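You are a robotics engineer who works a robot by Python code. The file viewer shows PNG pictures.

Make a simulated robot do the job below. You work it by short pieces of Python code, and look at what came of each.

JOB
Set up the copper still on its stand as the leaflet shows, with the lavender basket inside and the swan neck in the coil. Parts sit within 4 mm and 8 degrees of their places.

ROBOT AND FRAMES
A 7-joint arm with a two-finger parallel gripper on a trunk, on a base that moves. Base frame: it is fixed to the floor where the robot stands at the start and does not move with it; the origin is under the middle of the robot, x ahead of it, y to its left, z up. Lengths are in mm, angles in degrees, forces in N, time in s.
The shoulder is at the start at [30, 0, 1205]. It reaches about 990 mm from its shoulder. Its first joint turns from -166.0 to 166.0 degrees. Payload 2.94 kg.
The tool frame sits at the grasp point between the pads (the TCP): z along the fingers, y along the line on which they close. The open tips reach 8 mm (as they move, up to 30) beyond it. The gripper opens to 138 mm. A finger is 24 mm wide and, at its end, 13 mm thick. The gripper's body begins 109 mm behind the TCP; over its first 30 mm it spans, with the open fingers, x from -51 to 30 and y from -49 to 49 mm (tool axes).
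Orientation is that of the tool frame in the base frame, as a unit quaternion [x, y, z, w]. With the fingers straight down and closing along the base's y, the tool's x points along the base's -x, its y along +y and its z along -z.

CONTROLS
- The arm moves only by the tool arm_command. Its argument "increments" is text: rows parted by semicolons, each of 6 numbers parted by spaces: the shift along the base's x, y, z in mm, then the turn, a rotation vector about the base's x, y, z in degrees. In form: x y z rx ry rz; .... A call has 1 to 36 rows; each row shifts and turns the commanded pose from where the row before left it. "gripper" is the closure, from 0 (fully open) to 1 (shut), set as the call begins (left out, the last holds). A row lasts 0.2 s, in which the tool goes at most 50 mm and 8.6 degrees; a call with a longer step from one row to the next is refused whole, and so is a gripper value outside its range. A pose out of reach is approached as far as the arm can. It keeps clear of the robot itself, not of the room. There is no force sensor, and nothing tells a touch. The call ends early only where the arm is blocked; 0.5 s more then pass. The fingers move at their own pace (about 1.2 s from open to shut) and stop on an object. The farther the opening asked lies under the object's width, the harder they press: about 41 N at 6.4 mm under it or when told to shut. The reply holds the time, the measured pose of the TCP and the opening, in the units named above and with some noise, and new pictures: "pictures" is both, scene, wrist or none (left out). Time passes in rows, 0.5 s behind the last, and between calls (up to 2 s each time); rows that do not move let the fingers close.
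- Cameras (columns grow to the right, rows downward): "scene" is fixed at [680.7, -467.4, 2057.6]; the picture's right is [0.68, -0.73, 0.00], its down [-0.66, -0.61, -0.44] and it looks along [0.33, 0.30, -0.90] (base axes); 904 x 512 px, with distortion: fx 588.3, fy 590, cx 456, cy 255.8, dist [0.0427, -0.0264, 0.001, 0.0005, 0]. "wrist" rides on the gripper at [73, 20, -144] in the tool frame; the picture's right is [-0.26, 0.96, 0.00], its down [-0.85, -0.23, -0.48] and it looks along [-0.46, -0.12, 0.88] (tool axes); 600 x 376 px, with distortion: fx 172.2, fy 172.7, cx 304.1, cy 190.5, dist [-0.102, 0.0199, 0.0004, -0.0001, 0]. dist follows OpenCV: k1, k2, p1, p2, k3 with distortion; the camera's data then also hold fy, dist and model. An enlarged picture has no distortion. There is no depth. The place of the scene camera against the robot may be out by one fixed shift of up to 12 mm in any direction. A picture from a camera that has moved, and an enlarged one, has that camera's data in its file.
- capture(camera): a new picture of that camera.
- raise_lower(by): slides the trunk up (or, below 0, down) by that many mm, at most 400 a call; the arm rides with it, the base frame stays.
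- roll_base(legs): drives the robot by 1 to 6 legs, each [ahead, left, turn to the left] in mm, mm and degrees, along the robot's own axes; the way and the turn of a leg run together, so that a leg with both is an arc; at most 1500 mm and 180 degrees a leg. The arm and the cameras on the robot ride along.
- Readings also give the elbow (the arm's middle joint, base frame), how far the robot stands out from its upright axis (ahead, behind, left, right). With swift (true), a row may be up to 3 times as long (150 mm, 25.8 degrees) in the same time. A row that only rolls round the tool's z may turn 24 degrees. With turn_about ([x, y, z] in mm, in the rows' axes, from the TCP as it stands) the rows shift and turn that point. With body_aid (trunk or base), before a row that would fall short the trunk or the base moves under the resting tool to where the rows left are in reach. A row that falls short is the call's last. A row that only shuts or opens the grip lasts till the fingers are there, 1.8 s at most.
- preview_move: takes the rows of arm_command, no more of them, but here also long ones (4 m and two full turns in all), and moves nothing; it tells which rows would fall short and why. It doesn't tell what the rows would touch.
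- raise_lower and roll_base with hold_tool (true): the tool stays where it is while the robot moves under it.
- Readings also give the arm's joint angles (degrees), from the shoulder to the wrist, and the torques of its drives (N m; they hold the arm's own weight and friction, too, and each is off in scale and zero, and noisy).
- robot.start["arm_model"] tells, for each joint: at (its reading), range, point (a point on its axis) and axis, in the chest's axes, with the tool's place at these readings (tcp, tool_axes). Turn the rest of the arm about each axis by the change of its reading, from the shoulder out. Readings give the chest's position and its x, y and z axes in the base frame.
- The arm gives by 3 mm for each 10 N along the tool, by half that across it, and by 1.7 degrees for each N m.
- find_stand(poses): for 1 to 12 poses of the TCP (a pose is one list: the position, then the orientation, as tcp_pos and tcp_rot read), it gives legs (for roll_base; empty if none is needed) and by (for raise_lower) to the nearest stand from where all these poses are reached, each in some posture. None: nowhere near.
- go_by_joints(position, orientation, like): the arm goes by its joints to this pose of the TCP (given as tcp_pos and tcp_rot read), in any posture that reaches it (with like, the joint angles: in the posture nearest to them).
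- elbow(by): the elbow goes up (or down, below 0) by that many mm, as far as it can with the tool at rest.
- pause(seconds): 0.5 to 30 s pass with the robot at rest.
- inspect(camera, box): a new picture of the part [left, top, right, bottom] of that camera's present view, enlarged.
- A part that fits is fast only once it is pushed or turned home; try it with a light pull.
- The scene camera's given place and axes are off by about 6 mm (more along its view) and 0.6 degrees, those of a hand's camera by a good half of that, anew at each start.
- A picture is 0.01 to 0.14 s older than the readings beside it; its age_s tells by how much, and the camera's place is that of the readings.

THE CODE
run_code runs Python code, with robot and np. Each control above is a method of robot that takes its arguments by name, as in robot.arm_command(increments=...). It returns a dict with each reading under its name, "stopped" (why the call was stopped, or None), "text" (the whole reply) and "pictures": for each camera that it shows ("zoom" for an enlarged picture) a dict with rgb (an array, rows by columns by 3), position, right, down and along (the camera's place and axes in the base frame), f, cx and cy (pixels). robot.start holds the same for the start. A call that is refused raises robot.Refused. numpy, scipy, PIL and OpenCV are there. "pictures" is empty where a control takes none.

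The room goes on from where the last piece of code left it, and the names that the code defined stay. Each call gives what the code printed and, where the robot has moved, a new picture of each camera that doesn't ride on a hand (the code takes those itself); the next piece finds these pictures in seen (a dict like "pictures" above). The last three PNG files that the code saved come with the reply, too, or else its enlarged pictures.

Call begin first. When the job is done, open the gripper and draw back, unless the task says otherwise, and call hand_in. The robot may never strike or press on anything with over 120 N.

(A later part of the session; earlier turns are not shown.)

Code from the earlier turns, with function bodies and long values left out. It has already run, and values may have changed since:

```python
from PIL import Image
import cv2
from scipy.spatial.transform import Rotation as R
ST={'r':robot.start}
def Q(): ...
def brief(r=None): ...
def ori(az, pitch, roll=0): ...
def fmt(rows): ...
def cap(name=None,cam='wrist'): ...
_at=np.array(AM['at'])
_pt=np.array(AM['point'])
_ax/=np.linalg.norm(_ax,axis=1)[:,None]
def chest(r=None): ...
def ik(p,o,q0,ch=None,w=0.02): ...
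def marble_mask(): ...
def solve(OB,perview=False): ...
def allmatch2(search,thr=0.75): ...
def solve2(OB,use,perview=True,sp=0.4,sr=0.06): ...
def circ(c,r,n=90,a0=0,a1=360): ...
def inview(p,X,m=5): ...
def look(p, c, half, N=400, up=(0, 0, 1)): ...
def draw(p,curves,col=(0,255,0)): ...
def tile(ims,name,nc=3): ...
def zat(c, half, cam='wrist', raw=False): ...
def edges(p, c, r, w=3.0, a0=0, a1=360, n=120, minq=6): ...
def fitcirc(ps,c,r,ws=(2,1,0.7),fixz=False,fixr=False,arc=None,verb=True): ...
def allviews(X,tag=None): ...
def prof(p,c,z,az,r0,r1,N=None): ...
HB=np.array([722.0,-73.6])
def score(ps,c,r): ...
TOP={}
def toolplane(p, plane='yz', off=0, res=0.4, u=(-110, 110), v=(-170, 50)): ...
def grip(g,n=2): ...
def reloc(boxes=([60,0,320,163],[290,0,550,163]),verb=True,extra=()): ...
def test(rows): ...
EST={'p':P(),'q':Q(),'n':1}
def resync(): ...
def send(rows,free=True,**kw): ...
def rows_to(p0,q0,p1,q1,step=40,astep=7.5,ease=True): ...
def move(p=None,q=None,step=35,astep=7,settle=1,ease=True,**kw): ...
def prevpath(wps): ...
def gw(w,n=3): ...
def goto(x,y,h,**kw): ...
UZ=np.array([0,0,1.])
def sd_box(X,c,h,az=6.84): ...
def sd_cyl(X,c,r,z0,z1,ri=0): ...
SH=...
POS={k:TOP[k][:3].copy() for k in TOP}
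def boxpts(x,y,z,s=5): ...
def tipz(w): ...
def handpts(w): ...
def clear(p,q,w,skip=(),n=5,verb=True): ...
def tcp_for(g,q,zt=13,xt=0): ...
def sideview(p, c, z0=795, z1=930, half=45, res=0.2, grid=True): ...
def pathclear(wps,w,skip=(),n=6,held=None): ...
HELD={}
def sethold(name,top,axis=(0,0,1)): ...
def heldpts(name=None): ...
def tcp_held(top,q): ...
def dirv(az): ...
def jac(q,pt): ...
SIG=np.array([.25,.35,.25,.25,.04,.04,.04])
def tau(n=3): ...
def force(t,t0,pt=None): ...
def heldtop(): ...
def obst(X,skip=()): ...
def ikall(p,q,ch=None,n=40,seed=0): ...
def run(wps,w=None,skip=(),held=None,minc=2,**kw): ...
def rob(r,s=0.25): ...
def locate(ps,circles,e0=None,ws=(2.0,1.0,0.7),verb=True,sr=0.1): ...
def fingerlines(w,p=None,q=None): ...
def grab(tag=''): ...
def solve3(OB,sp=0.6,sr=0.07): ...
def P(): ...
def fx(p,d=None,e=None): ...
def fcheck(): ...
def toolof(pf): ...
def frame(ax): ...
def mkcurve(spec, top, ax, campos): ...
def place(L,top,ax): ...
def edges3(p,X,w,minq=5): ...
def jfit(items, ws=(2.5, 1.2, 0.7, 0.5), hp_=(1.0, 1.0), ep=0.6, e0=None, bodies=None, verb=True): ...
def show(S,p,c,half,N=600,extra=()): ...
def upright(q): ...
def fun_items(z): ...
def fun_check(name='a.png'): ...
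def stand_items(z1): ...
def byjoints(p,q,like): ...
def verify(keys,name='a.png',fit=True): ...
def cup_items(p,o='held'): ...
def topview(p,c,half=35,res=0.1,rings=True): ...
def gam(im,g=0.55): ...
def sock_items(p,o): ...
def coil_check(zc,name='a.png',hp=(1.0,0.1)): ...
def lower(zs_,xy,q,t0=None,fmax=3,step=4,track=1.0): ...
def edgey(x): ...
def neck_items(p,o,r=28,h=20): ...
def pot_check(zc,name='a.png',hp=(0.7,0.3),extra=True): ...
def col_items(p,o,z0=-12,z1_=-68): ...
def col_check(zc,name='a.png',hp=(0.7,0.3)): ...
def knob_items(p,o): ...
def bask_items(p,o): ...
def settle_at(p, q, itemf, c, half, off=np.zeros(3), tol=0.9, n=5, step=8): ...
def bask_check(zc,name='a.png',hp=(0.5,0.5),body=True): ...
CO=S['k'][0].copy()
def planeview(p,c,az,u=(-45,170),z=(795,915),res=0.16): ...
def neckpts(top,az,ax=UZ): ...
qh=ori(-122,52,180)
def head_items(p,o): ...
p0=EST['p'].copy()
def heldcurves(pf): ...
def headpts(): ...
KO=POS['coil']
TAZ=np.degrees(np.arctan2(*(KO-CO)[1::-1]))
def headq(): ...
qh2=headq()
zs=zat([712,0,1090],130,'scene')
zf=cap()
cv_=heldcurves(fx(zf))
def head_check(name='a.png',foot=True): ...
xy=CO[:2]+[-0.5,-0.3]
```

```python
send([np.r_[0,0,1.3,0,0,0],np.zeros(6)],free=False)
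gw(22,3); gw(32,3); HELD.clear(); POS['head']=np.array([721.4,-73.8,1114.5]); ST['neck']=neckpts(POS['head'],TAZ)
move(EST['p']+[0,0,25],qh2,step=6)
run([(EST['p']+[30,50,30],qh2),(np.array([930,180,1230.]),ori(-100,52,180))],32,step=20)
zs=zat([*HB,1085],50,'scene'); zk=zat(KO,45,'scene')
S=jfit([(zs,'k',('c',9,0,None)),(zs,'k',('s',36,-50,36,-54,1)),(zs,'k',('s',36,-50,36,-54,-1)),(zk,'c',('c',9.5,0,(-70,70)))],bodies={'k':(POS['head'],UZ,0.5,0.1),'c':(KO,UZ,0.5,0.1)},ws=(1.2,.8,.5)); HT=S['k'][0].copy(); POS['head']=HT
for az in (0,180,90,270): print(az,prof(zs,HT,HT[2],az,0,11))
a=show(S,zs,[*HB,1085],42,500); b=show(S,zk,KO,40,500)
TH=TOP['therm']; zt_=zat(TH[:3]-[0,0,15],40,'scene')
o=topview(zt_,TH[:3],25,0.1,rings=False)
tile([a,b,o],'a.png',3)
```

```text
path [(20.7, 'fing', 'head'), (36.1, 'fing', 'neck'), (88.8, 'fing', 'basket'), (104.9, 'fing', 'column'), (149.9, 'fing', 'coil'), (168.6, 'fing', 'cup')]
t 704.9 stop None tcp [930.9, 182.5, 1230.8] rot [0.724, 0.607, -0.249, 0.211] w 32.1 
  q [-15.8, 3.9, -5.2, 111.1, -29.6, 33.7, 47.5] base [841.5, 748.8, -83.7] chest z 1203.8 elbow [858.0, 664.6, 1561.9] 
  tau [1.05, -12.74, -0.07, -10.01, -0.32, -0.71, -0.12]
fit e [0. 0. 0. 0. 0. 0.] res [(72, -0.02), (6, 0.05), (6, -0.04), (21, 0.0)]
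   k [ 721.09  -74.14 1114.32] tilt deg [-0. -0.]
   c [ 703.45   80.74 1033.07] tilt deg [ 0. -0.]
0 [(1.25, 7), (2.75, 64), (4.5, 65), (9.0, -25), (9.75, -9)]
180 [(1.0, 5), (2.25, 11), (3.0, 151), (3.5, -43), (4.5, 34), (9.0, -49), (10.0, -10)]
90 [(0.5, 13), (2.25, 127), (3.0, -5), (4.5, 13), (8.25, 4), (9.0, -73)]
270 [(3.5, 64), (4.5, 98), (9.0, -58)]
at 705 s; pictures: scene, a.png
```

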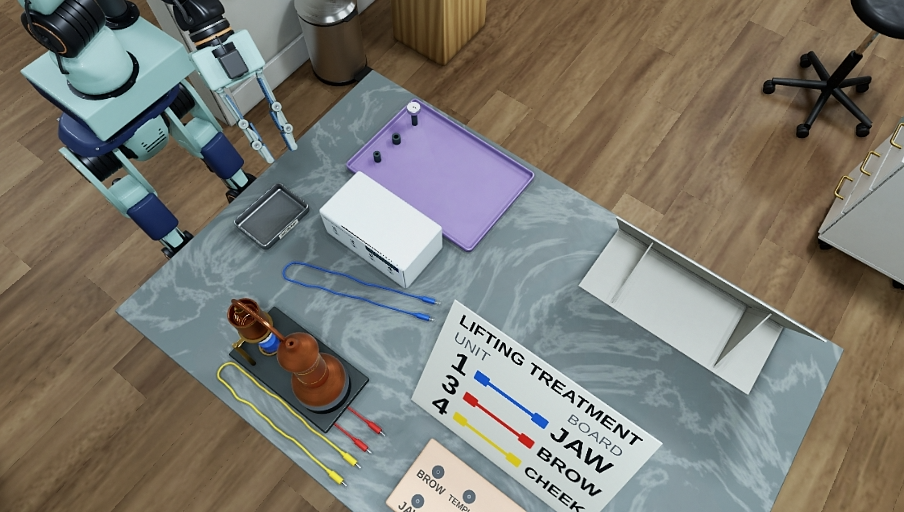

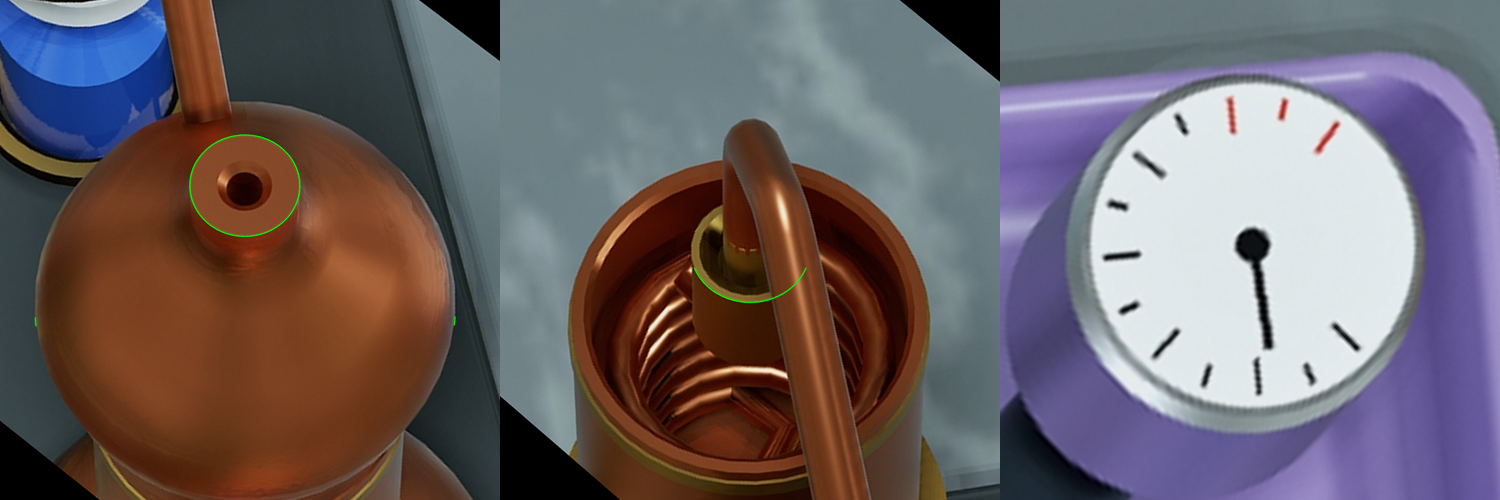

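```python
r=goto(1150,795,-83)
qt=ori(-98,50,180); pt=tcp_for(TH[:3]-[0,0,6],qt,20,2)
gw(50)
run([(pt+[0,0,200],qt),(pt+[0,0,35],qt)],50,step=25,settle=3)
def dial_items(p,o): return [(p,o,('c',16.7,0,None)),(p,o,('s',18,-2,18,-10,1)),(p,o,('s',18,-2,18,-10,-1)),(p,o,('c',18,-12,(-60,60)))]
z1=zat(TH[:3]-[0,0,25],50,raw=True); zs=zat(TH[:3]-[0,0,25],45,'scene')
S=jfit(dial_items(z1,'k')+dial_items(zs,'k'),bodies={'k':(TH[:3],UZ,0.5,0.3)},ws=(2.5,1.2,.6,.5),ep=1.2)
print('tool',S['tool'][0],'EST',EST['p'],'read',P())
tile([show(S,z1,TH[:3]-[0,0,25],42,650),show(S,zs,TH[:3]-[0,0,25],42,650)],'a.png',2)
```

```text
path [(16.4, 'fing', 'therm'), (31.6, 'fing', 'holder_therm'), (64.5, 'fing', 'holder_funnel'), (69.6, 'fing', 'trayrim'), (260.0, 'fing', 'box'), (331.9, 'fing', 'holder_coil')]
t 715.1 stop None tcp [1356.3, 302.0, 915.4] rot [0.712, 0.614, -0.257, 0.224] w 50.4 
  q [-32.7, 40.2, -2.0, 126.9, -120.4, 31.1, 164.0] base [1152.7, 793.1, -83.0] chest z 1205.3 elbow [1317.0, 565.2, 1454.7] 
  tau [0.7, -17.32, -0.34, -4.81, -0.1, 0.8, -0.08]
fit e [-1.46 -0.23 -0.81  0.03  0.   -0.02] res [(69, 0.14), (8, 0.13), (8, -0.01), (24, -0.06), (39, -0.07), (5, 0.14), (4, 0.03), (21, -0.13)]
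   k [1354.23  288.77  867.84] tilt deg [0.13 0.28]
tool [1355.85  300.95  913.55] EST [1356.03  300.43  913.77] read [1356.27  301.67  914.35]
at 715 s; pictures: scene, a.png
```

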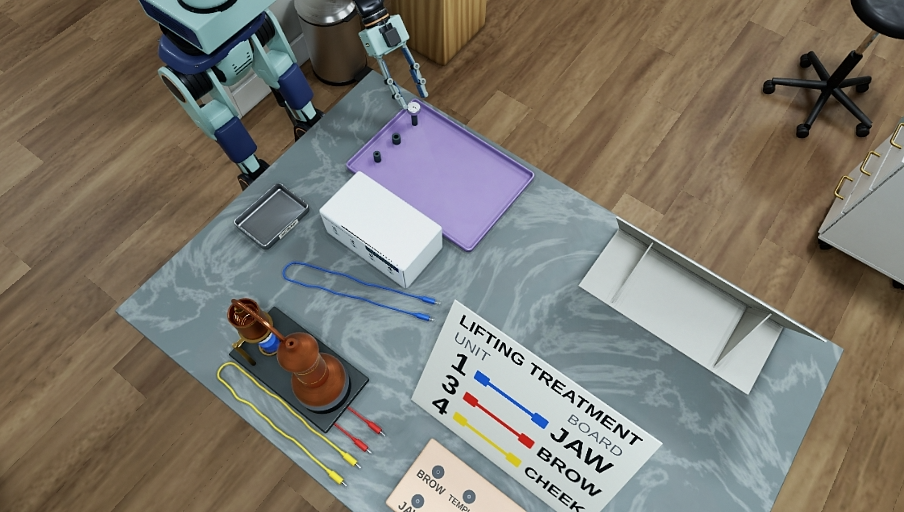

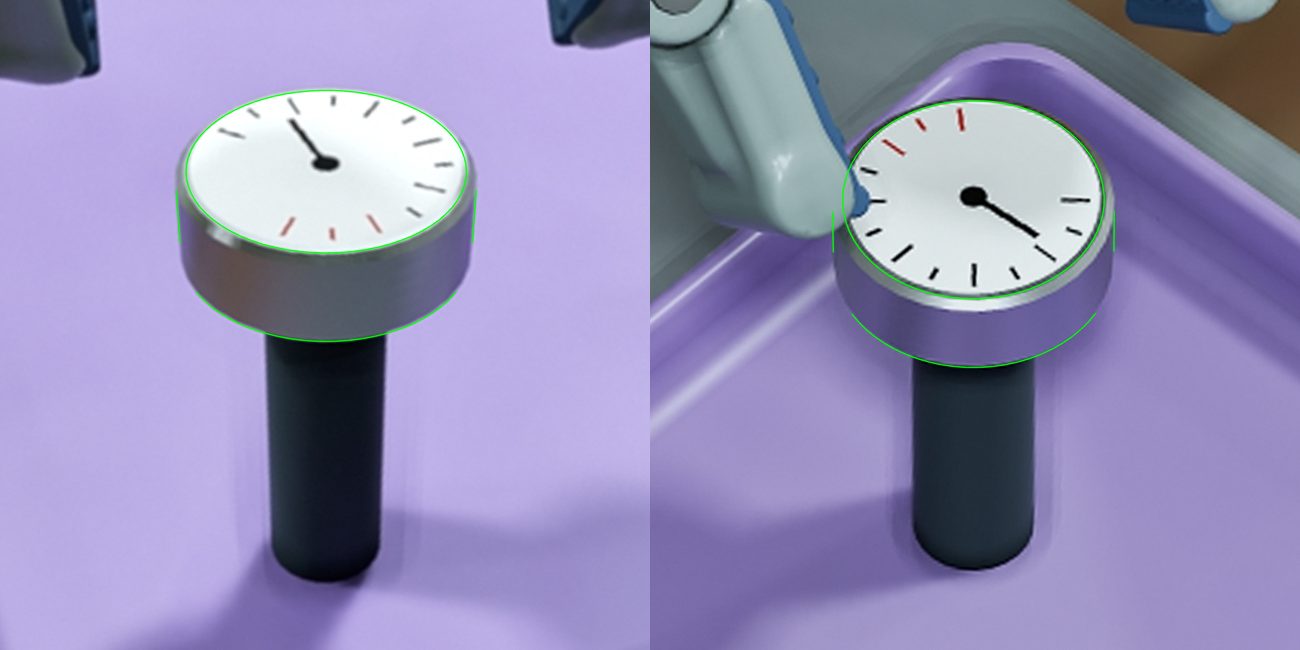

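```python
TH=S['k'][0].copy(); pt=tcp_for(TH-[0,0,6],qt,20,2)
print(prevpath([(pt,qt),(pt+[0,0,60],qt),(pt+[0,0,200],qt),(np.array([1270,180,1230.]),qt)]))
print(robot.preview_move(increments=fmt([np.r_[0,0,-7,0,0,0]]*5+[np.r_[0,0,10,0,0,0]]*20))['text'])
print(ik(pt,qt,ST['r']['joint angles']))
```

```text
every row is in reach
every row is in reach
(array([ -30.95,   46.58,   -0.23,  124.89, -125.82,   34.36,  169.38]), np.float64(0.0028944787593920157))
at 715 s; pictures: scene
```

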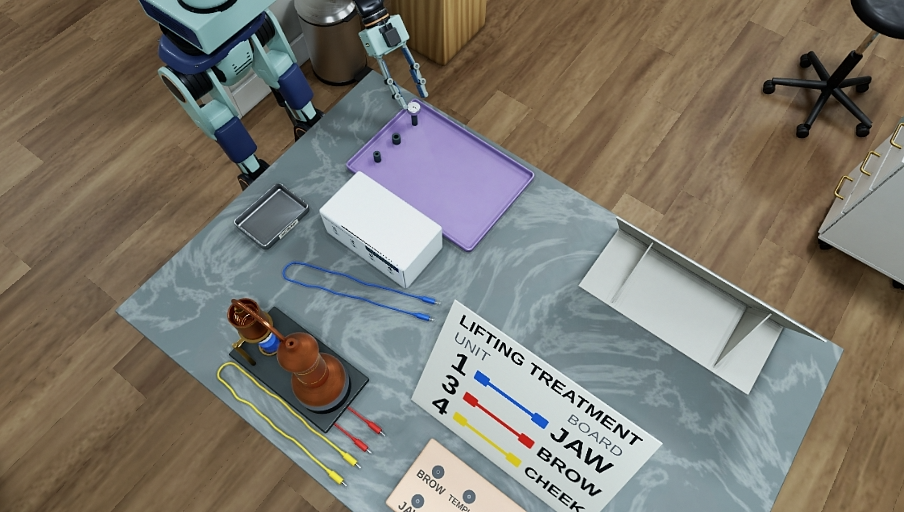

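```python
S,z1=settle_at(pt,qt,lambda z:dial_items(z,tuple(TH)),TH-[0,0,20],45,off=[0,0,0.3],tol=0.9,n=6,step=7); brief()
tp,tq=S['tool']; a=show(S,z1,TH-[0,0,20],40,550)
gw(40,2); t0=tau(); gw(30,4); print(ST['r']['width'],force(tau(),t0))
HELD.clear(); HELD.update(name='therm',top=tq.inv().apply(TH-tp),ax=tq.inv().apply(UZ)); HELD['top'][1]=-0.2
p0=EST['p'].copy()
for dz in (6,20,40,60,75):
    move(p0+[0,0,dz],qt,step=7,ease=False,free=False); t=tau(2); print(dz,force(t,t0),ST['r']['width']); t0=t
z1=zat(heldtop()-[0,0,35],50,raw=True); zs=zat(heldtop()-[0,0,35],45,'scene')
S=jfit(dial_items(z1,'held')+dial_items(zs,'held'),ws=(2,1.2,.6,.5),hp_=(0.5,0.5),ep=1.0); c,a_=S['held']
ex=[np.array([c-12*a_,c-62*a_])]
tile([a,show(S,z1,c-[0,0,35],42,550,ex),show(S,zs,c-[0,0,35],42,550,ex)],'a.png',3)
```

```text
off [0.  0.  0.3] err [-0.13 -1.04 -0.54]
off [0.07 0.52 0.57] err [ 0.51 -0.26 -0.09]
t 718.4 stop None tcp [1356.3, 300.1, 880.3] rot [0.708, 0.617, -0.257, 0.226] w 50.4 
  q [-23.6, 46.6, 7.7, 125.1, -124.5, 38.7, 164.1] base [1152.7, 793.2, -83.0] chest z 1205.4 elbow [1304.4, 523.4, 1426.3] 
  tau [0.78, -17.92, 0.51, -4.24, -0.2, 0.84, -0.09]
35.6 [0.05 0.01 0.1 ]
6 [-0.64 -0.31 -0.32] 35.6
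20 [0.31 1.6  1.45] 35.6
40 [-0.09  1.31  1.23] 35.6
60 [ 0.17 -0.21  0.14] 35.6
75 [-0.41  0.88  0.9 ] 35.6
fit e [-0.18 -0.82 -0.71 -0.   -0.    0.  ] res [(66, 0.03), (3, -0.06), (3, 0.2), (24, -0.07), (44, -0.1), (6, -0.07), 0, (14, 0.14)]
   held [1354.24  289.11  944.07] tilt deg [0.07 0.45]
   in hand [-1.9   0.1  15.46] [-0.64  0.   -0.77] | tool [1355.67  300.4   954.71] EST [1355.88  300.5   954.02]
at 729 s; pictures: scene, a.png
```

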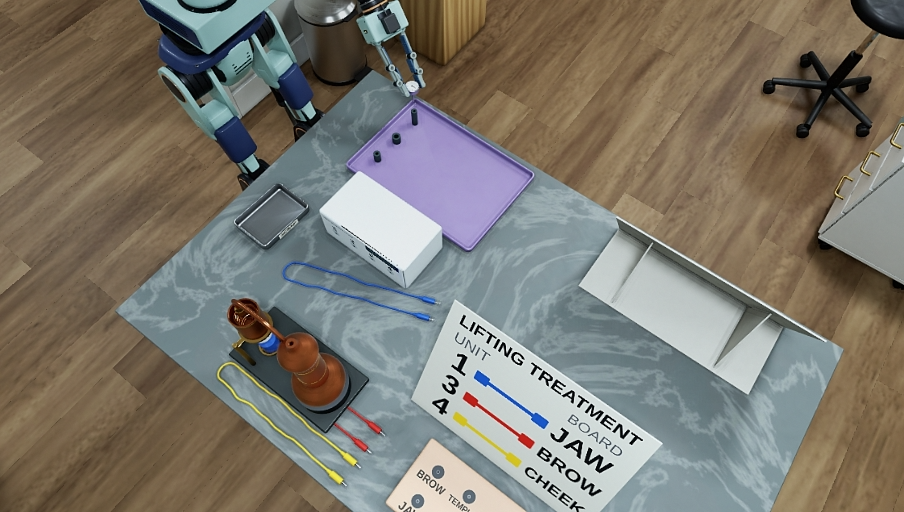

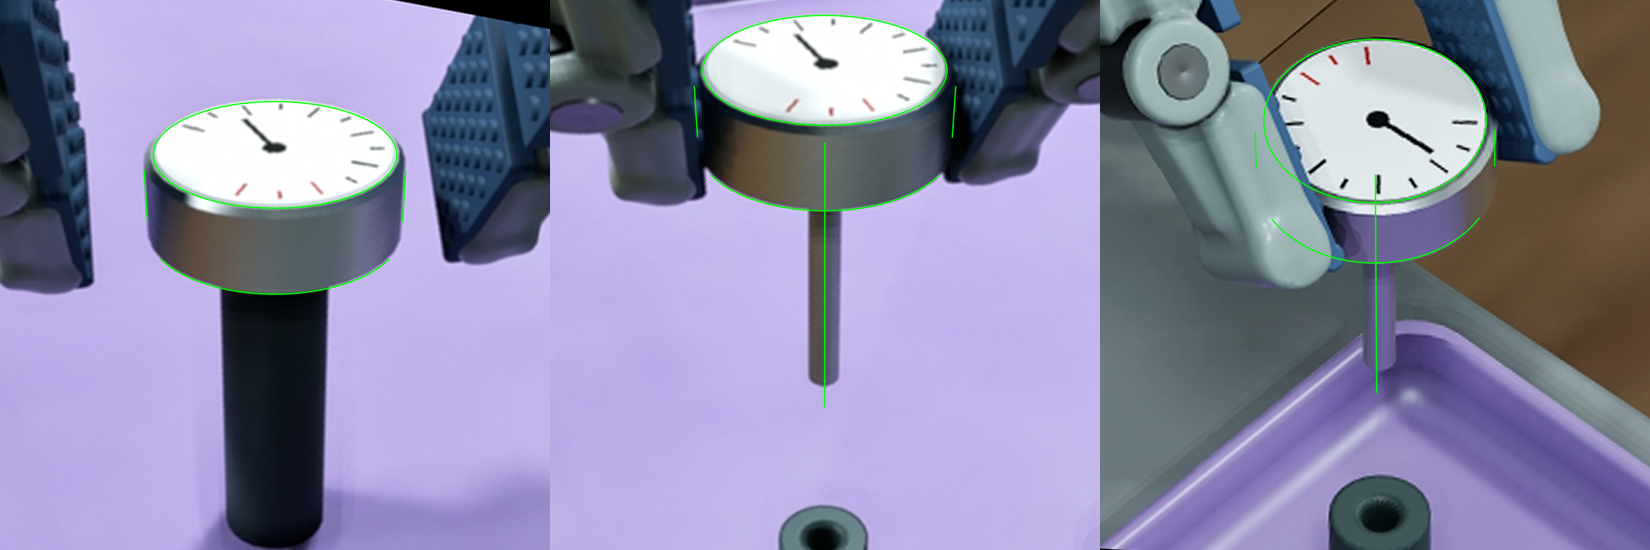

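```python
def probe_items(p,o,z0=-30): return [(p,o,('s',2.4,z0,2.4,-52,1)),(p,o,('s',2.4,z0,2.4,-52,-1)),(p,o,('c',2.4,-55,(-60,60)))]
S=jfit(dial_items(z1,'held')+dial_items(zs,'held')[:1]+probe_items(z1,'held')+probe_items(zs,'held',-38),ws=(1.5,1,.6,.4),hp_=(0.5,0.7),ep=1.0)
HELD['top'],HELD['ax']=S['local']; SH['therm']=[(18,0,-12),(2.5,-12,-55)]
run([(EST['p']+[0,0,120],qt),(np.array([1250,180,1240.]),qt)],step=22)
r=goto(820,744,-83); brief()
qt2=upright(R.from_euler('z',1.4,degrees=True)*qt)
run([(tcp_held([770,20,1215],qt2),qt2),(tcp_held([*HT[:2],1205],qt2),qt2),(tcp_held([*HT[:2],1176],qt2),qt2)],36,['therm'],heldpts(),step=14,settle=3)
def th_check(name='a.png',probe=True,hp=(0.3,0.2)):
    zc=heldtop()[2]-35
    z1=zat([*HT[:2],zc],55,raw=True); zs=zat([*HT[:2],zc],42,'scene')
    it=dial_items(z1,'held')+[(zs,'held',('c',16.7,0,None)),(z1,tuple(HT),('c',9,0,(-120,120))),(z1,tuple(HT),('s',9,-1,9,-9,1)),(z1,tuple(HT),('s',9,-1,9,-9,-1))]
    if probe: it+=probe_items(z1,'held')
    S=jfit(it,ws=(2,1,.6,.4),hp_=hp,ep=1.0); c,a_=S['held']
    print('tip - hole',(c-55*a_)-HT)
    tile([show(S,z1,[*HT[:2],zc],48,650),show(S,zs,[*HT[:2],zc],36,650,[circ(HT,9),circ(c-55*a_,2.4)])],name,2); return S
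S=th_check()
```

```text
fit e [ 0.18 -0.94 -0.59 -0.02 -0.01  0.01] res [(65, 0.06), (4, 0.04), 0, (24, -0.11), (40, -0.12), (22, -0.06), (22, 0.01), (24, 0.07), (11, -0.17), (4, 0.05), (22, 0.01)]
   held [1354.59  289.21  944.29] tilt deg [-0.25  0.42]
   in hand [-1.76  0.02 15.26] [-0.64 -0.   -0.77] | tool [1356.06  300.26  954.86] EST [1355.88  300.5   954.02]
t 734.2 stop None tcp [1250.8, 180.2, 1241.9] rot [0.709, 0.615, -0.262, 0.224] w 35.6 
  q [-0.6, 10.0, 10.4, 103.1, -33.4, 34.1, 47.7] base [1152.7, 793.2, -83.0] chest z 1205.4 elbow [1171.8, 672.9, 1553.6] 
  tau [0.57, -13.9, -0.04, -10.17, -0.49, -0.76, -0.01]
t 738.5 stop None tcp [917.2, 132.2, 1241.3] rot [0.708, 0.617, -0.261, 0.225] w 35.6 
  q [-0.6, 10.0, 10.3, 103.1, -33.4, 34.1, 47.7] base [813.2, 749.9, -82.9] chest z 1205.7 elbow [834.8, 624.8, 1553.9] 
  tau [0.62, -14.48, 0.38, -10.63, -0.44, -0.71, -0.08]
path [(6.7, 'held', 'head'), (42.2, 'fing', 'head'), (42.7, 'held', 'neck'), (68.6, 'fing', 'neck'), (76.1, 'held', 'basket'), (92.9, 'held', 'column')]
t 746.8 stop None tcp [722.1, -63.9, 1187.3] rot [0.702, 0.628, -0.25, 0.224] w 35.6 
  q [21.6, 42.8, 14.2, 61.7, -14.8, 37.5, 7.7] base [813.2, 749.9, -82.9] chest z 1205.7 elbow [757.9, 453.7, 1446.0] 
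  tau [0.68, -23.86, 1.31, -11.05, -0.12, -0.96, -0.09]
fit e [-0.5  -0.49 -0.84  0.01 -0.   -0.01] res [(68, 0.14), (6, -0.01), (1, 0.28), (24, -0.06), (65, 0.0), (40, 0.0), (7, 0.15), (7, -0.09), (22, -0.08), (17, 0.15), (24, 0.09)]
   held [ 720.37  -75.33 1176.3 ] tilt deg [-0.18 -0.28]
   in hand [-1.76  0.03 15.15] [-0.64 -0.   -0.77] | tool [ 721.56  -64.44 1186.92] EST [ 722.29  -63.41 1186.54]
tip - hole [-0.55 -0.92  6.98]
at 747 s; pictures: scene, a.png
```

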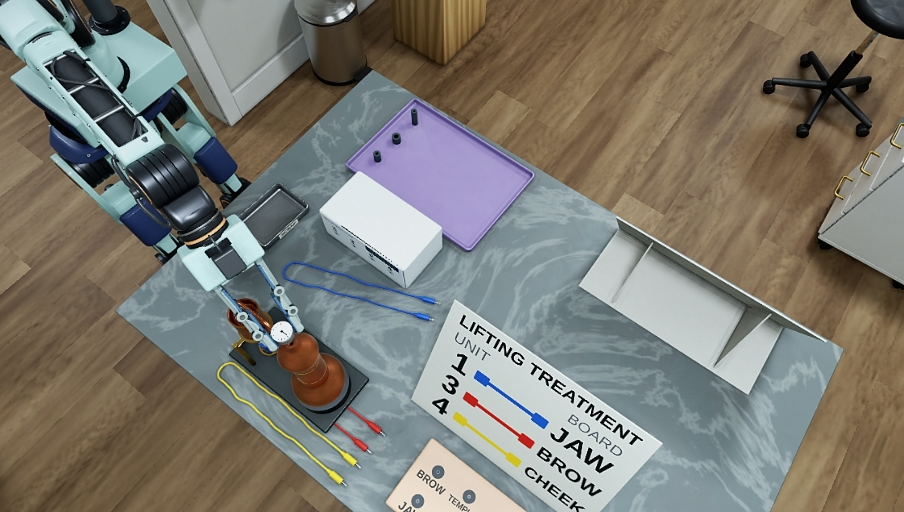

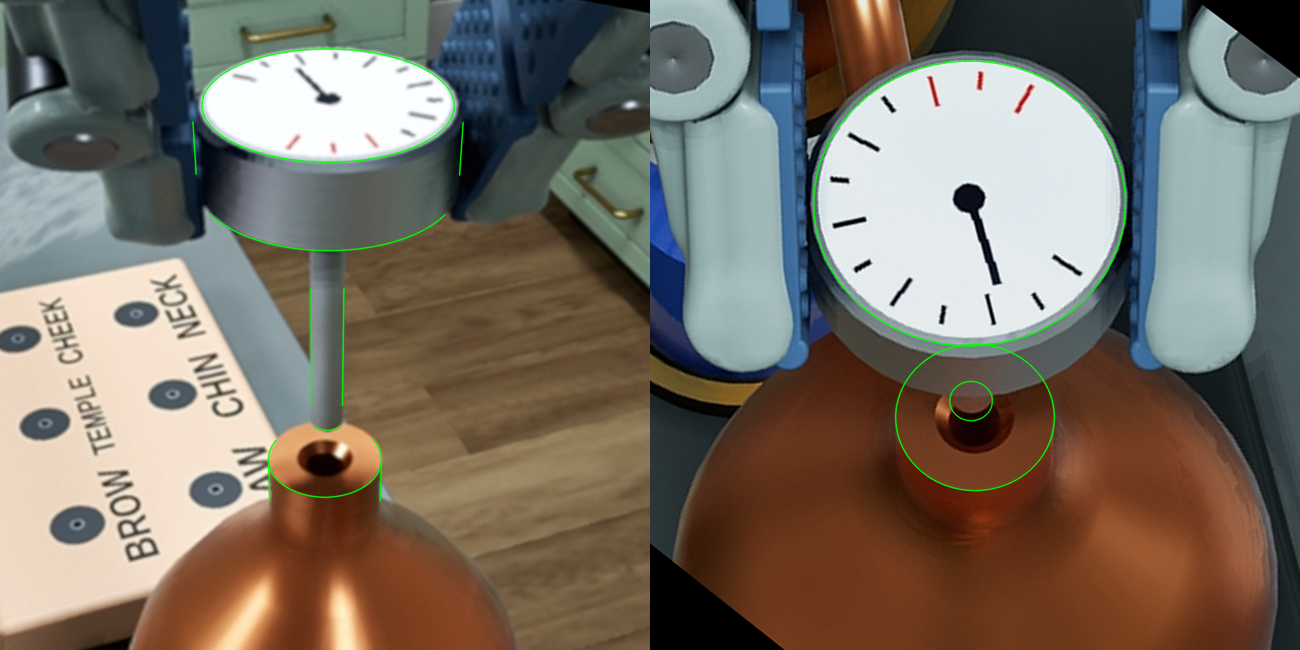

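```python
xy=HT[:2]+[0.2,0.3]
t0=lower([1173,1170.5,1168,1165.5,1162,1157,1150,1143,1136,1131,1128.5,1127,1125.6,1124.3],xy,qt2,fmax=1.5,step=4,track=0.7)
S=th_check(probe=False)
```

```text
z 1173 top read [ 721.31  -75.57 1174.14] F [0.1  0.29 0.21] w 35.6
z 1170.5 top read [ 721.21  -74.67 1171.64] F [-0.13 -0.1  -0.11] w 35.6
z 1168 top read [ 720.51  -74.37 1168.44] F [0.14 0.5  0.37] w 35.6
z 1165.5 top read [ 721.17  -74.45 1165.83] F [ 0.28 -0.18  0.27] w 35.6
z 1162 top read [ 720.47  -74.85 1162.33] F [-0.1  -0.85 -0.63] w 35.6
z 1157 top read [ 721.23  -73.66 1159.23] F [-0.17 -0.13 -0.09] w 35.6
z 1150 top read [ 721.73  -74.08 1150.66] F [-0.07  0.17  2.  ] w 35.6
touch
fit e [-0.27 -0.11 -0.83  0.02 -0.   -0.  ] res [(70, 0.14), (6, 0.0), 0, (24, 0.0), (60, -0.02), (46, -0.06), (7, 0.15), (7, -0.16)]
   held [ 721.1   -74.65 1151.14] tilt deg [0.16 0.28]
   in hand [-1.82 -0.02 15.22] [-0.64 -0.   -0.77] | tool [ 722.44  -63.6  1161.67] EST [ 722.57  -62.84 1160.64]
tip - hole [ -0.14  -0.78 -18.18]
at 756 s; pictures: scene, a.png
```

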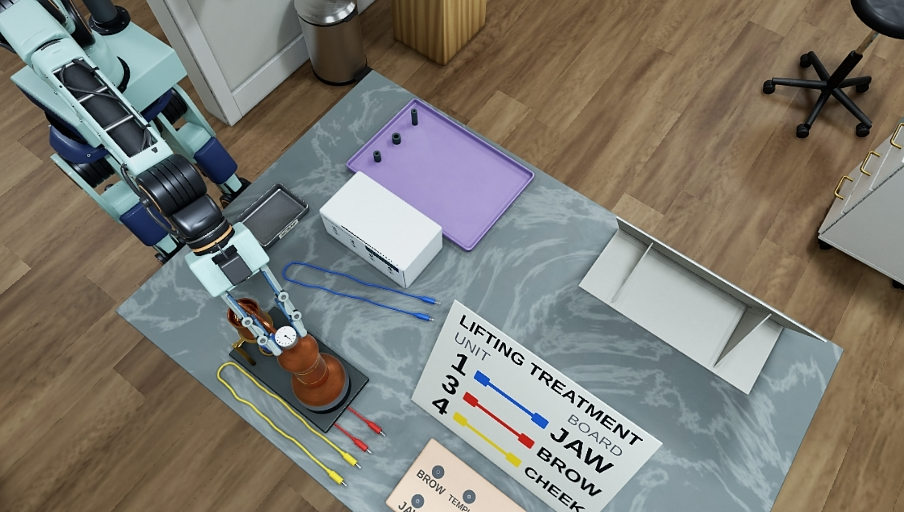

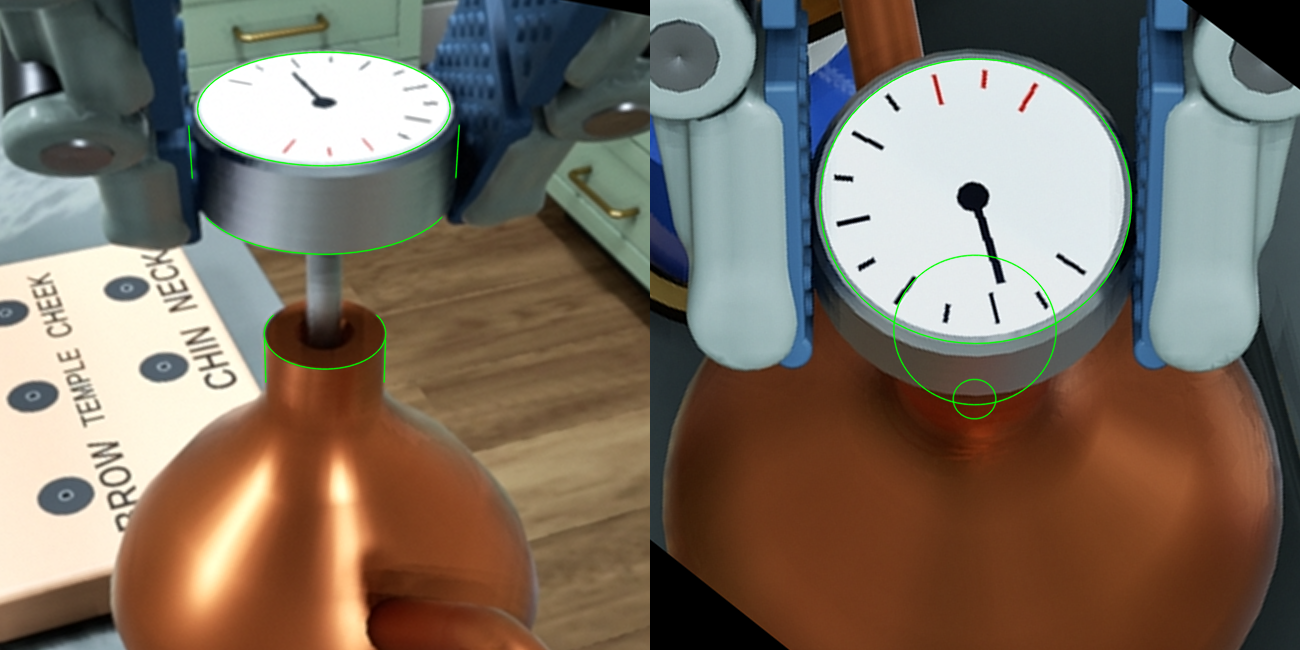

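```python
xy=HT[:2]+[0.1,0.7]
move(tcp_held([*xy,1154],qt2),qt2,step=3,ease=False,free=False); t=tau(3); print('after lifting',force(t,t0)); t0=t
t0=lower([1152,1150,1148,1146,1143.5,1141],xy,qt2,t0=t0,fmax=3,step=2,track=0.6)
S=th_check(probe=False)
```

```text
after lifting [-0.23 -0.43 -2.58]
z 1152 top read [ 721.3   -74.93 1152.01] F [0.21 0.32 0.33] w 35.6
z 1150 top read [ 720.56  -74.48 1151.76] F [-0.11 -0.52  4.17] w 35.6
touch
fit e [-0.16  0.78 -0.95  0.03 -0.   -0.01] res [(68, 0.08), (6, 0.04), 0, (24, 0.0), (59, -0.0), (48, -0.01), (7, 0.15), (7, -0.16)]
   held [ 721.17  -74.26 1151.4 ] tilt deg [0.19 0.36]
   in hand [-1.78 -0.06 15.17] [-0.64 -0.   -0.77] | tool [ 722.52  -63.26 1161.91] EST [ 722.47  -62.44 1160.64]
tip - hole [ -0.1   -0.47 -17.92]
at 760 s; pictures: scene, a.png
```

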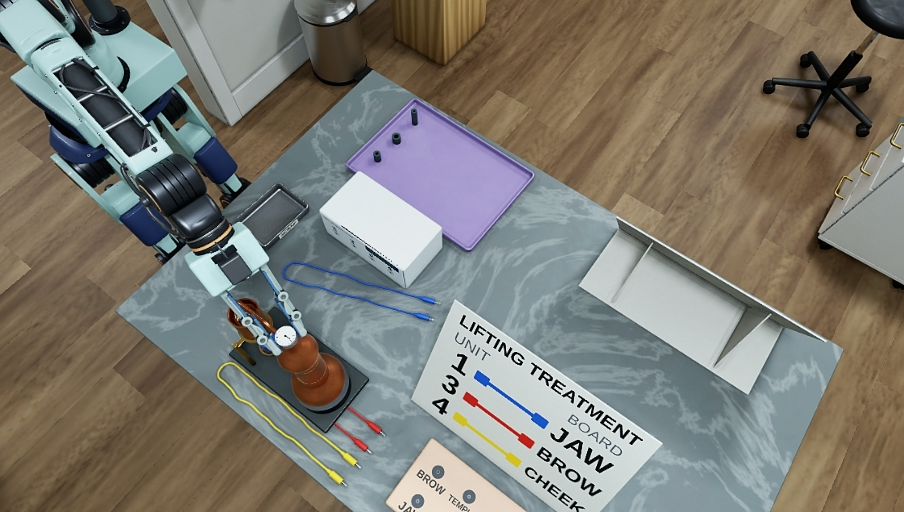

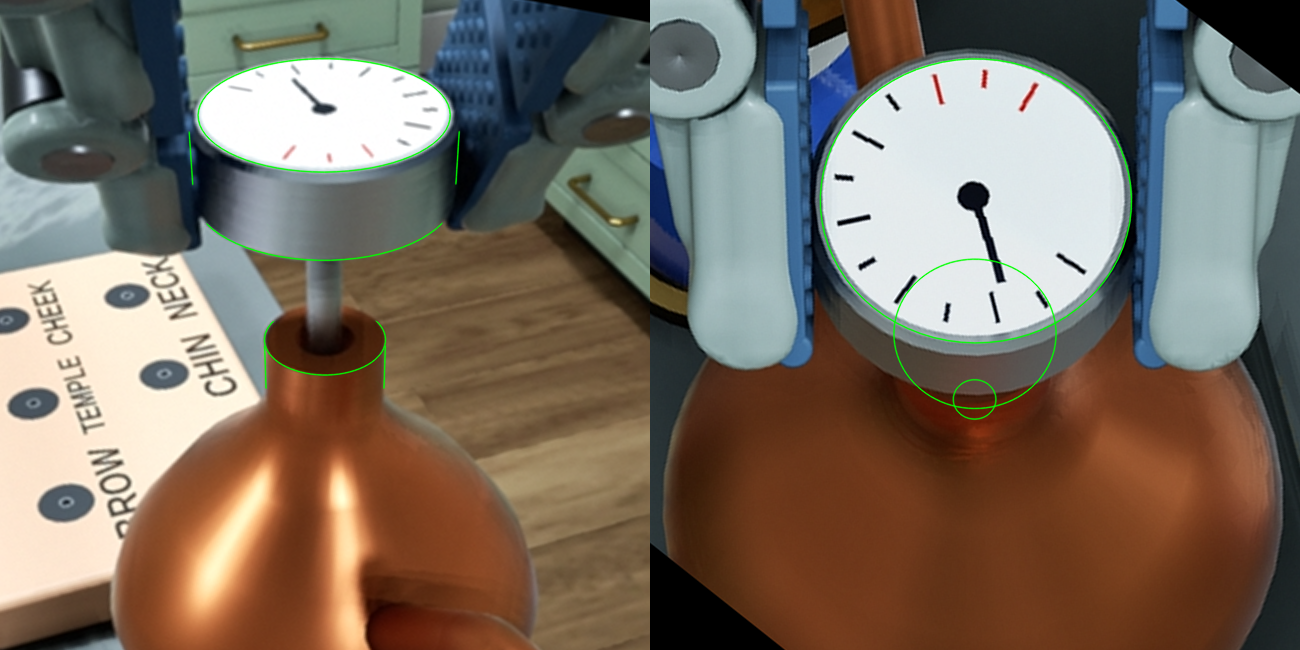

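```python
ok=False
for off in [(0.1,1.3),(0.2,1.7),(0.6,1.0),(-0.5,1.2),(0.1,1.3),(0.1,0.2)]:
    xy=HT[:2]+off
    move(tcp_held([*xy,1153.5],qt2),qt2,step=4,ease=False,free=False); t0=tau(2)
    move(tcp_held([*xy,1149.3],qt2),qt2,step=1.5,ease=False,free=False); Fv=force(tau(2),t0)
    print(off,'top read',heldtop(),'F',Fv)
    if Fv[2]<1.0 and heldtop()[2]<1150.6: ok=True; break
print(ok); S=th_check(probe=False)
```

```text
(0.1, 1.3) top read [ 720.67  -73.75 1149.43] F [0.44 0.47 4.85]
(0.2, 1.7) top read [ 721.21  -73.38 1149.86] F [0.19 0.39 1.87]
(0.6, 1.0) top read [ 720.52  -73.79 1150.68] F [ 0.16 -0.2   3.1 ]
(-0.5, 1.2) top read [ 719.98  -73.77 1150.05] F [0.27 0.09 2.99]
(0.1, 1.3) top read [ 721.09  -74.27 1150.64] F [0.43 0.4  3.38]
(0.1, 0.2) top read [ 720.11  -74.29 1150.96] F [ 0.65 -0.16  4.17]
False
fit e [ 0.06  0.31 -0.28  0.01 -0.01 -0.  ] res [(58, 0.08), (4, 0.27), (6, -0.36), (24, 0.02), (40, -0.08), (48, -0.03), (8, 0.21), (7, -0.17)]
   held [ 720.88  -74.   1150.13] tilt deg [0.1  0.41]
   in hand [-1.76 -0.35 15.19] [-0.64 -0.   -0.77] | tool [ 722.49  -63.03 1160.65] EST [ 722.47  -62.94 1159.94]
tip - hole [ -0.3   -0.26 -19.19]
at 777 s; pictures: scene, a.png
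```

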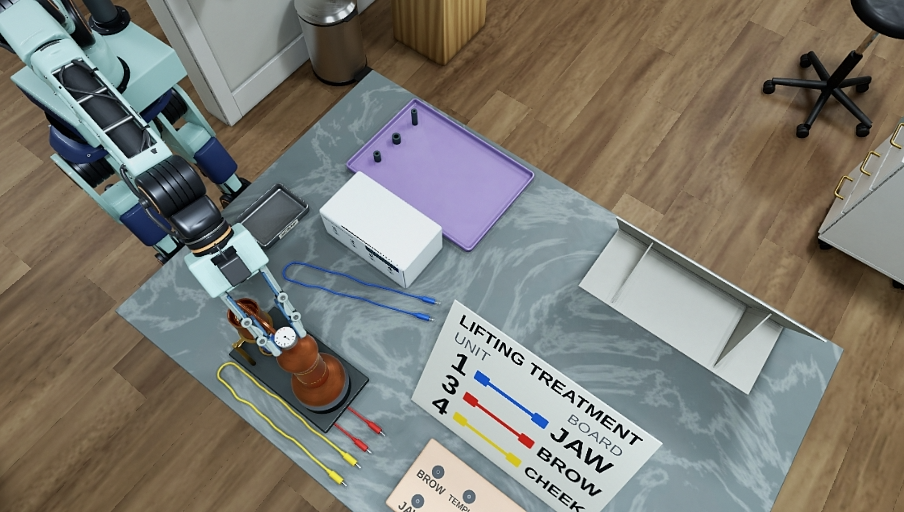

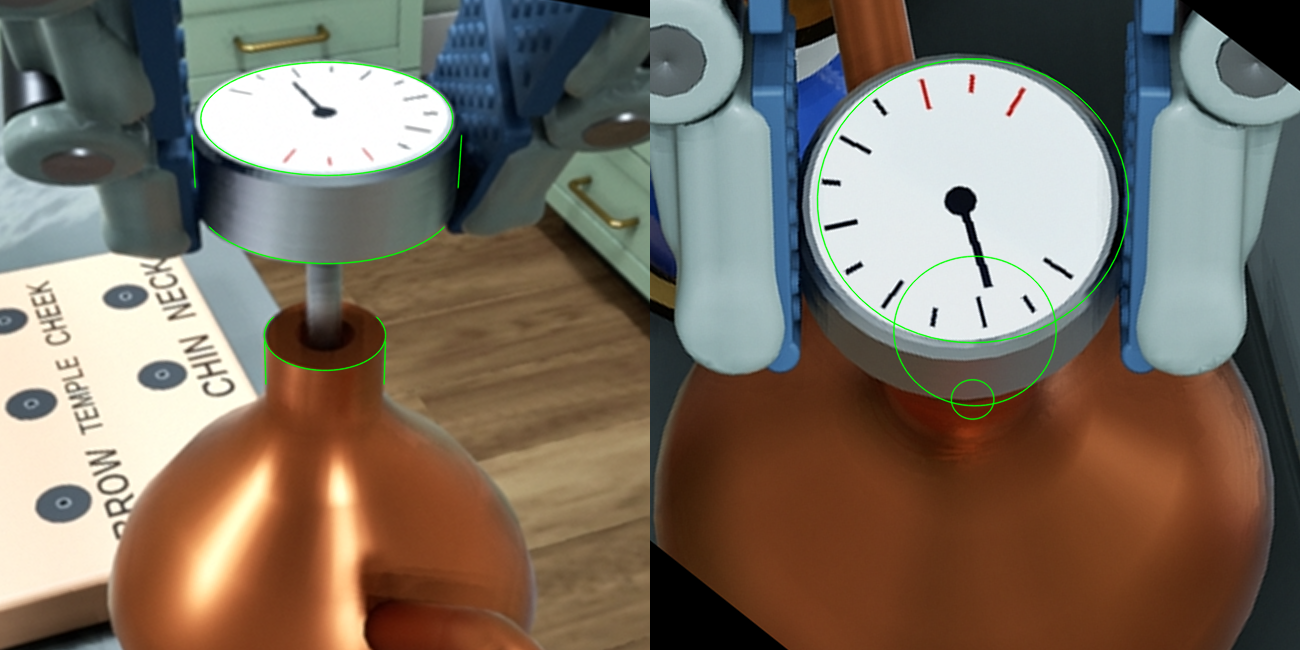

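```python
xy=HT[:2]+[0.5,0.5]
for z in [1147.8,1146.3,1144.8,1143.3,1141.8,1140.3]:
    move(tcp_held([*xy,z],qt2),qt2,step=1.5,ease=False,free=False); Fv=force(tau(2),t0)-[0,0,2.3]
    print(z,'top read',heldtop(),'F',Fv,ST['r']['width'])
    if Fv[2]>12: break
S=th_check(probe=False,hp=(0.6,0.6))
```

```text
1147.8 top read [ 720.11  -74.99 1148.86] F [0.6  0.22 3.36] 35.6
1146.3 top read [ 721.08  -74.13 1147.41] F [ 0.29 -0.15  4.51] 35.6
1144.8 top read [ 721.39  -73.63 1147.11] F [-0.18 -0.03  5.63] 35.6
1143.3 top read [ 722.24  -74.73 1147.42] F [-0.49  0.08  6.56] 35.6
1141.8 top read [ 721.95  -75.16 1146.95] F [-0.17  0.54  8.1 ] 35.6
1140.3 top read [ 721.33  -73.66 1146.95] F [-0.    0.94  9.15] 35.6
fit e [-0.83  0.93 -0.76  0.02  0.01 -0.02] res [(68, 0.07), (6, 0.01), (1, -0.45), (23, -0.01), (56, -0.09), (48, -0.02), (4, 0.36), (8, -0.1)]
   held [ 721.15  -74.19 1145.28] tilt deg [0.4  1.22]
   in hand [-1.76 -0.04 15.11] [-0.63 -0.   -0.78] | tool [ 722.5   -63.16 1155.66] EST [ 722.87  -62.64 1150.94]
tip - hole [ -0.32  -1.21 -24.03]
at 784 s; pictures: scene, a.png
```

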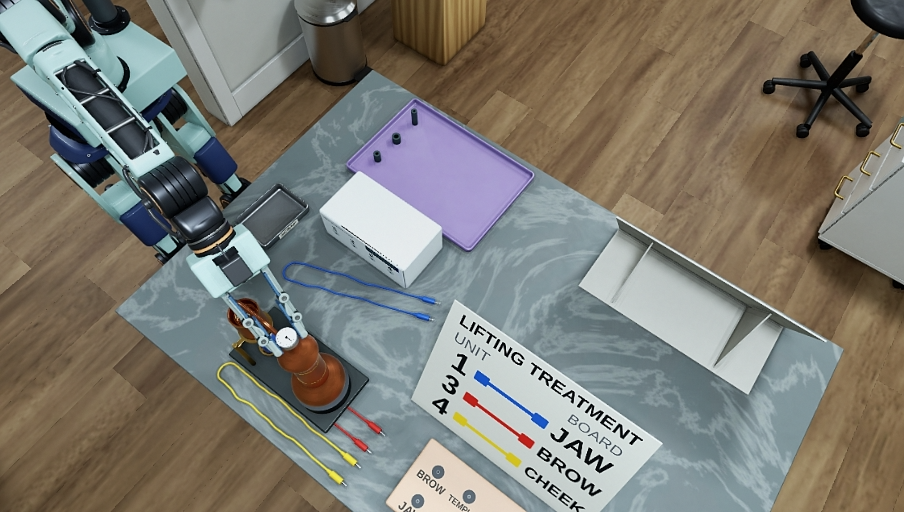

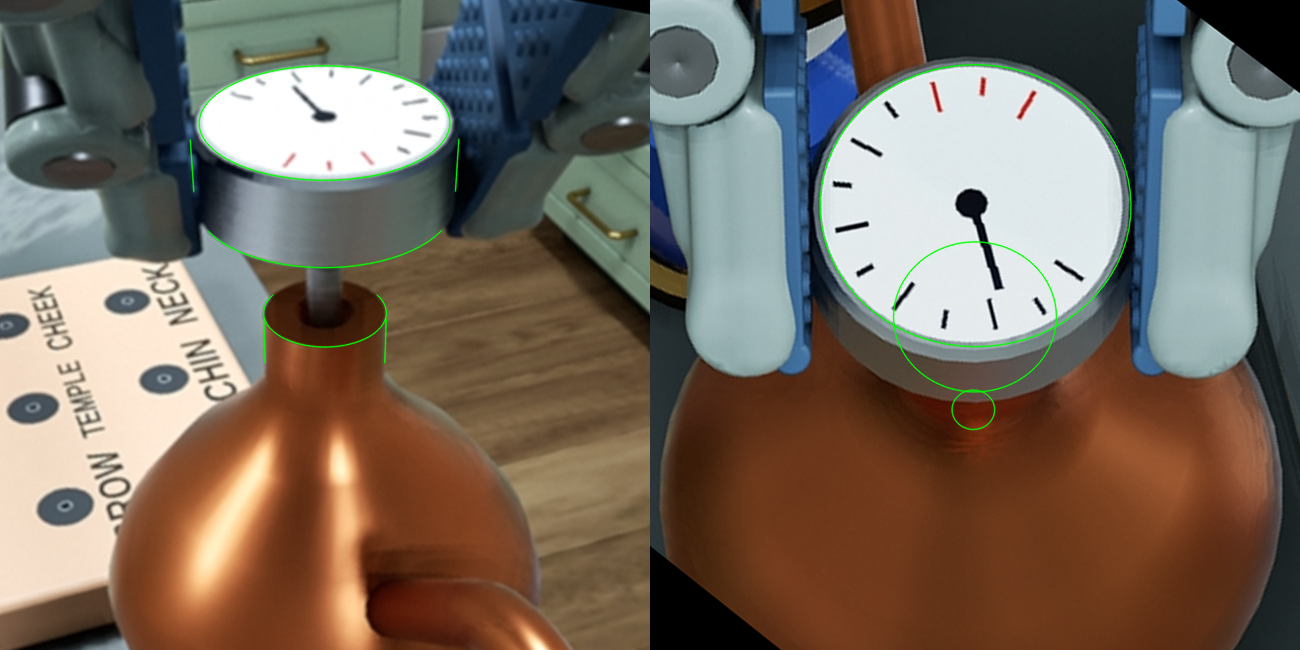

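```python
def jac6(q,pt):
    c,C=chest();M=np.eye(3);t=np.zeros(3);J=[]
    for i in range(7):
        o=c+C.apply(M@_pt[i]+t);a=C.apply(M@_ax[i]);J.append(np.r_[np.cross(a,pt-o)/1000,a])
        Ri=R.from_rotvec(_ax[i]*np.radians(q[i]-_at[i])).as_matrix();t=t+M@(_pt[i]-Ri@_pt[i]);M=M@Ri
    return np.array(J)
def wrench(t,t0,pt):
    J=jac6(ST['r']['joint angles'],pt); A=J/SIG[:,None]
    return -np.linalg.lstsq(A,(t-t0)/SIG,rcond=None)[0], np.sqrt(np.diag(np.linalg.inv(A.T@A)))
t=tau(8); print(t,t0); W,sd=wrench(t,t0,HT); print('wrench',W.round(3).tolist(),'sd',sd.round(3).tolist())
print('tool rot err',(Q()*EST['q'].inv()).as_rotvec(degrees=True),'axis',np.degrees(Q().apply(HELD['ax'])[:2]),'read',heldtop())
z1=zat(HT-[0,0,70],120,raw=True); zs=zat(HT-[0,0,60],70,'scene')
S2=jfit([(z1,'h',('c',9,0,(-120,120))),(z1,'h',('s',9,-1,9,-9,1)),(z1,'h',('s',9,-1,9,-9,-1)),(z1,'h',('s',36,-50,36,-54,1)),(z1,'h',('s',36,-50,36,-54,-1)),(zs,'h',('s',36,-50,36,-54,1)),(zs,'h',('s',36,-50,36,-54,-1)),(z1,tuple(CO),('s',28,-12,28,-60,1)),(z1,tuple(CO),('s',28,-12,28,-60,-1)),(zs,'held',('c',16.7,0,None))]+dial_items(z1,'held'),bodies={'h':(HT,UZ,0.7,0.5)},hp_=(0.3,0.5),ws=(1.5,.8,.5))
tile([show(S2,z1,HT-[0,0,50],100,700),show(S2,zs,HT-[0,0,50],60,700)],'a.png',2)
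```

```text
[  0.7  -16.73   0.77  -5.94   0.01   0.48  -0.08] [  0.61 -25.52   1.25 -11.82  -0.15  -1.39  -0.06]
wrench [-0.077, -0.988, 11.575, 0.499, -0.038, -0.064] sd [0.439, 1.851, 0.482, 0.502, 0.147, 0.137]
tool rot err [-0.72  0.29 -0.  ] axis [0.29 0.72] read [ 721.43  -73.66 1146.85]
fit e [-0.67  1.   -0.24  0.08  0.04 -0.04] res [(48, -0.09), (7, 0.58), (8, -0.16), (2, 0.9), (6, 0.7), (6, 0.06), (6, 0.05), (47, 0.02), (41, -0.23), (52, -0.13), (72, 0.15), (5, -0.16), (5, -0.8), (23, 0.0)]
   held [ 721.12  -74.08 1145.55] tilt deg [0.53 1.37]
   h [ 720.75  -74.36 1114.33] tilt deg [ 0.14 -0.12]
   in hand [-1.81 -0.12 15.19] [-0.63  0.   -0.78] | tool [ 722.57  -62.98 1155.98] EST [ 722.87  -62.64 1150.94]
at 787 s; pictures: scene, a.png
```

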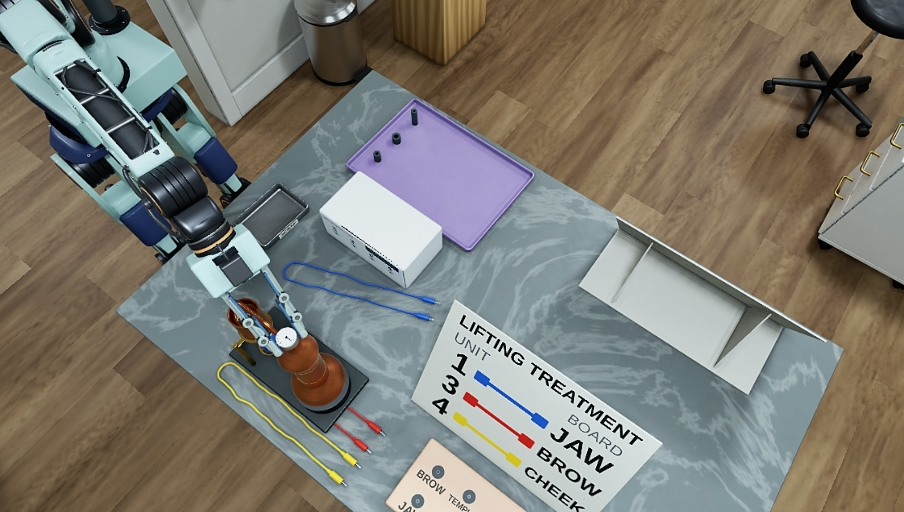

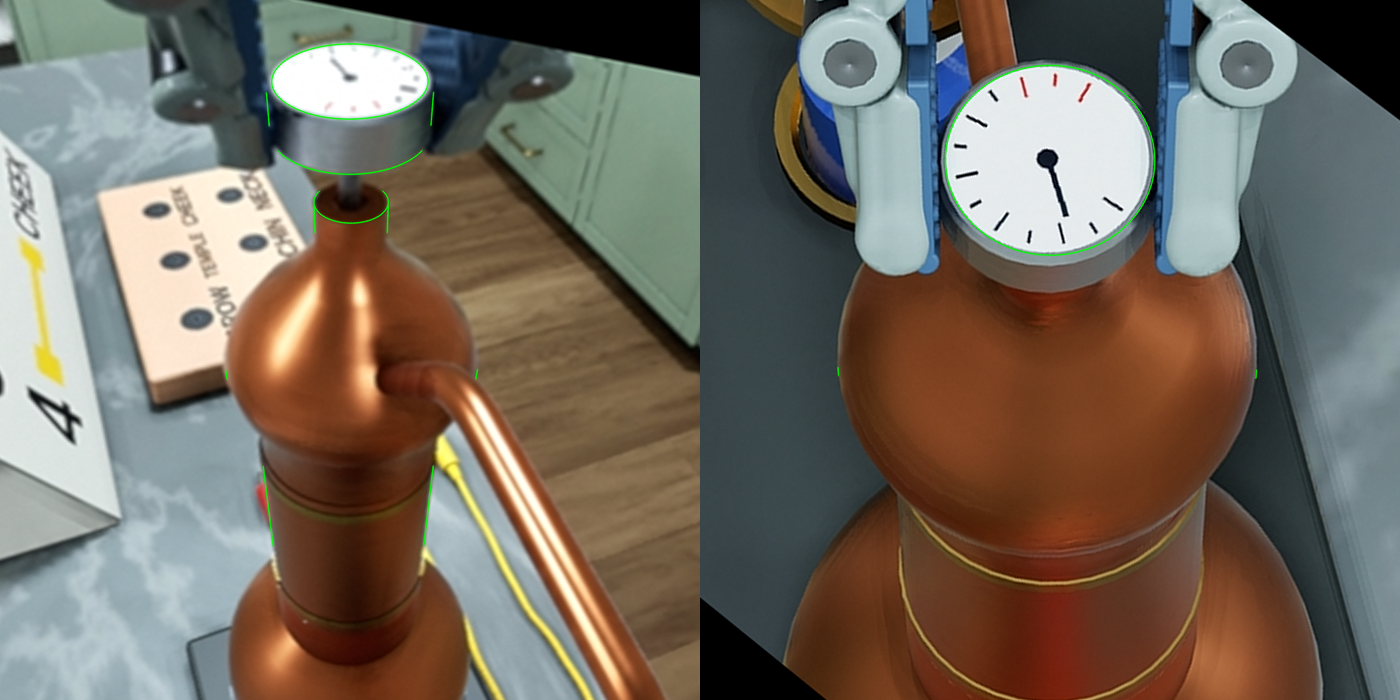

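```python
def push(z,rv,xy):
    q=R.from_rotvec(np.radians([rv[0],rv[1],0]))*qt2
    top=np.array([xy[0],xy[1],1105.])+R.from_rotvec(np.radians([rv[0],rv[1],0])).apply([0,0,z-1105.])
    move(tcp_held(top,q),q,step=1.5,astep=0.5,ease=False,free=False); Fv=force(tau(2),t0)-[0,0,2.3]
    print(z,rv,'top read',heldtop(),'axis',np.degrees(Q().apply(HELD['ax'])[:2]),'F',Fv,ST['r']['width']); return Fv
xy=HT[:2]+[0.2,0.5]
for rv in [(0.6,-0.3),(1.1,-0.3),(1.6,-0.3),(1.1,-0.8),(1.1,0.2)]:
    push(1140.3,rv,xy)
```

```text
1140.3 (0.6, -0.3) top read [ 721.17  -74.   1143.67] axis [-0.19 -0.16] F [ 0.54 -0.5   5.46] 35.6
1140.3 (1.1, -0.3) top read [ 720.27  -74.81 1144.27] axis [-0.22 -0.67] F [ 0.46 -0.56  5.24] 35.6
1140.3 (1.6, -0.3) top read [ 720.45  -75.19 1144.06] axis [-0.15 -0.75] F [ 0.55 -0.26  6.51] 35.6
1140.3 (1.1, -0.8) top read [ 719.82  -74.72 1144.17] axis [-0.61 -0.62] F [ 0.55 -0.44  5.33] 35.6
1140.3 (1.1, 0.2) top read [ 722.    -74.99 1143.06] axis [ 0.21 -0.77] F [ 0.27 -0.68  5.06] 35.6
at 793 s; pictures: scene
```

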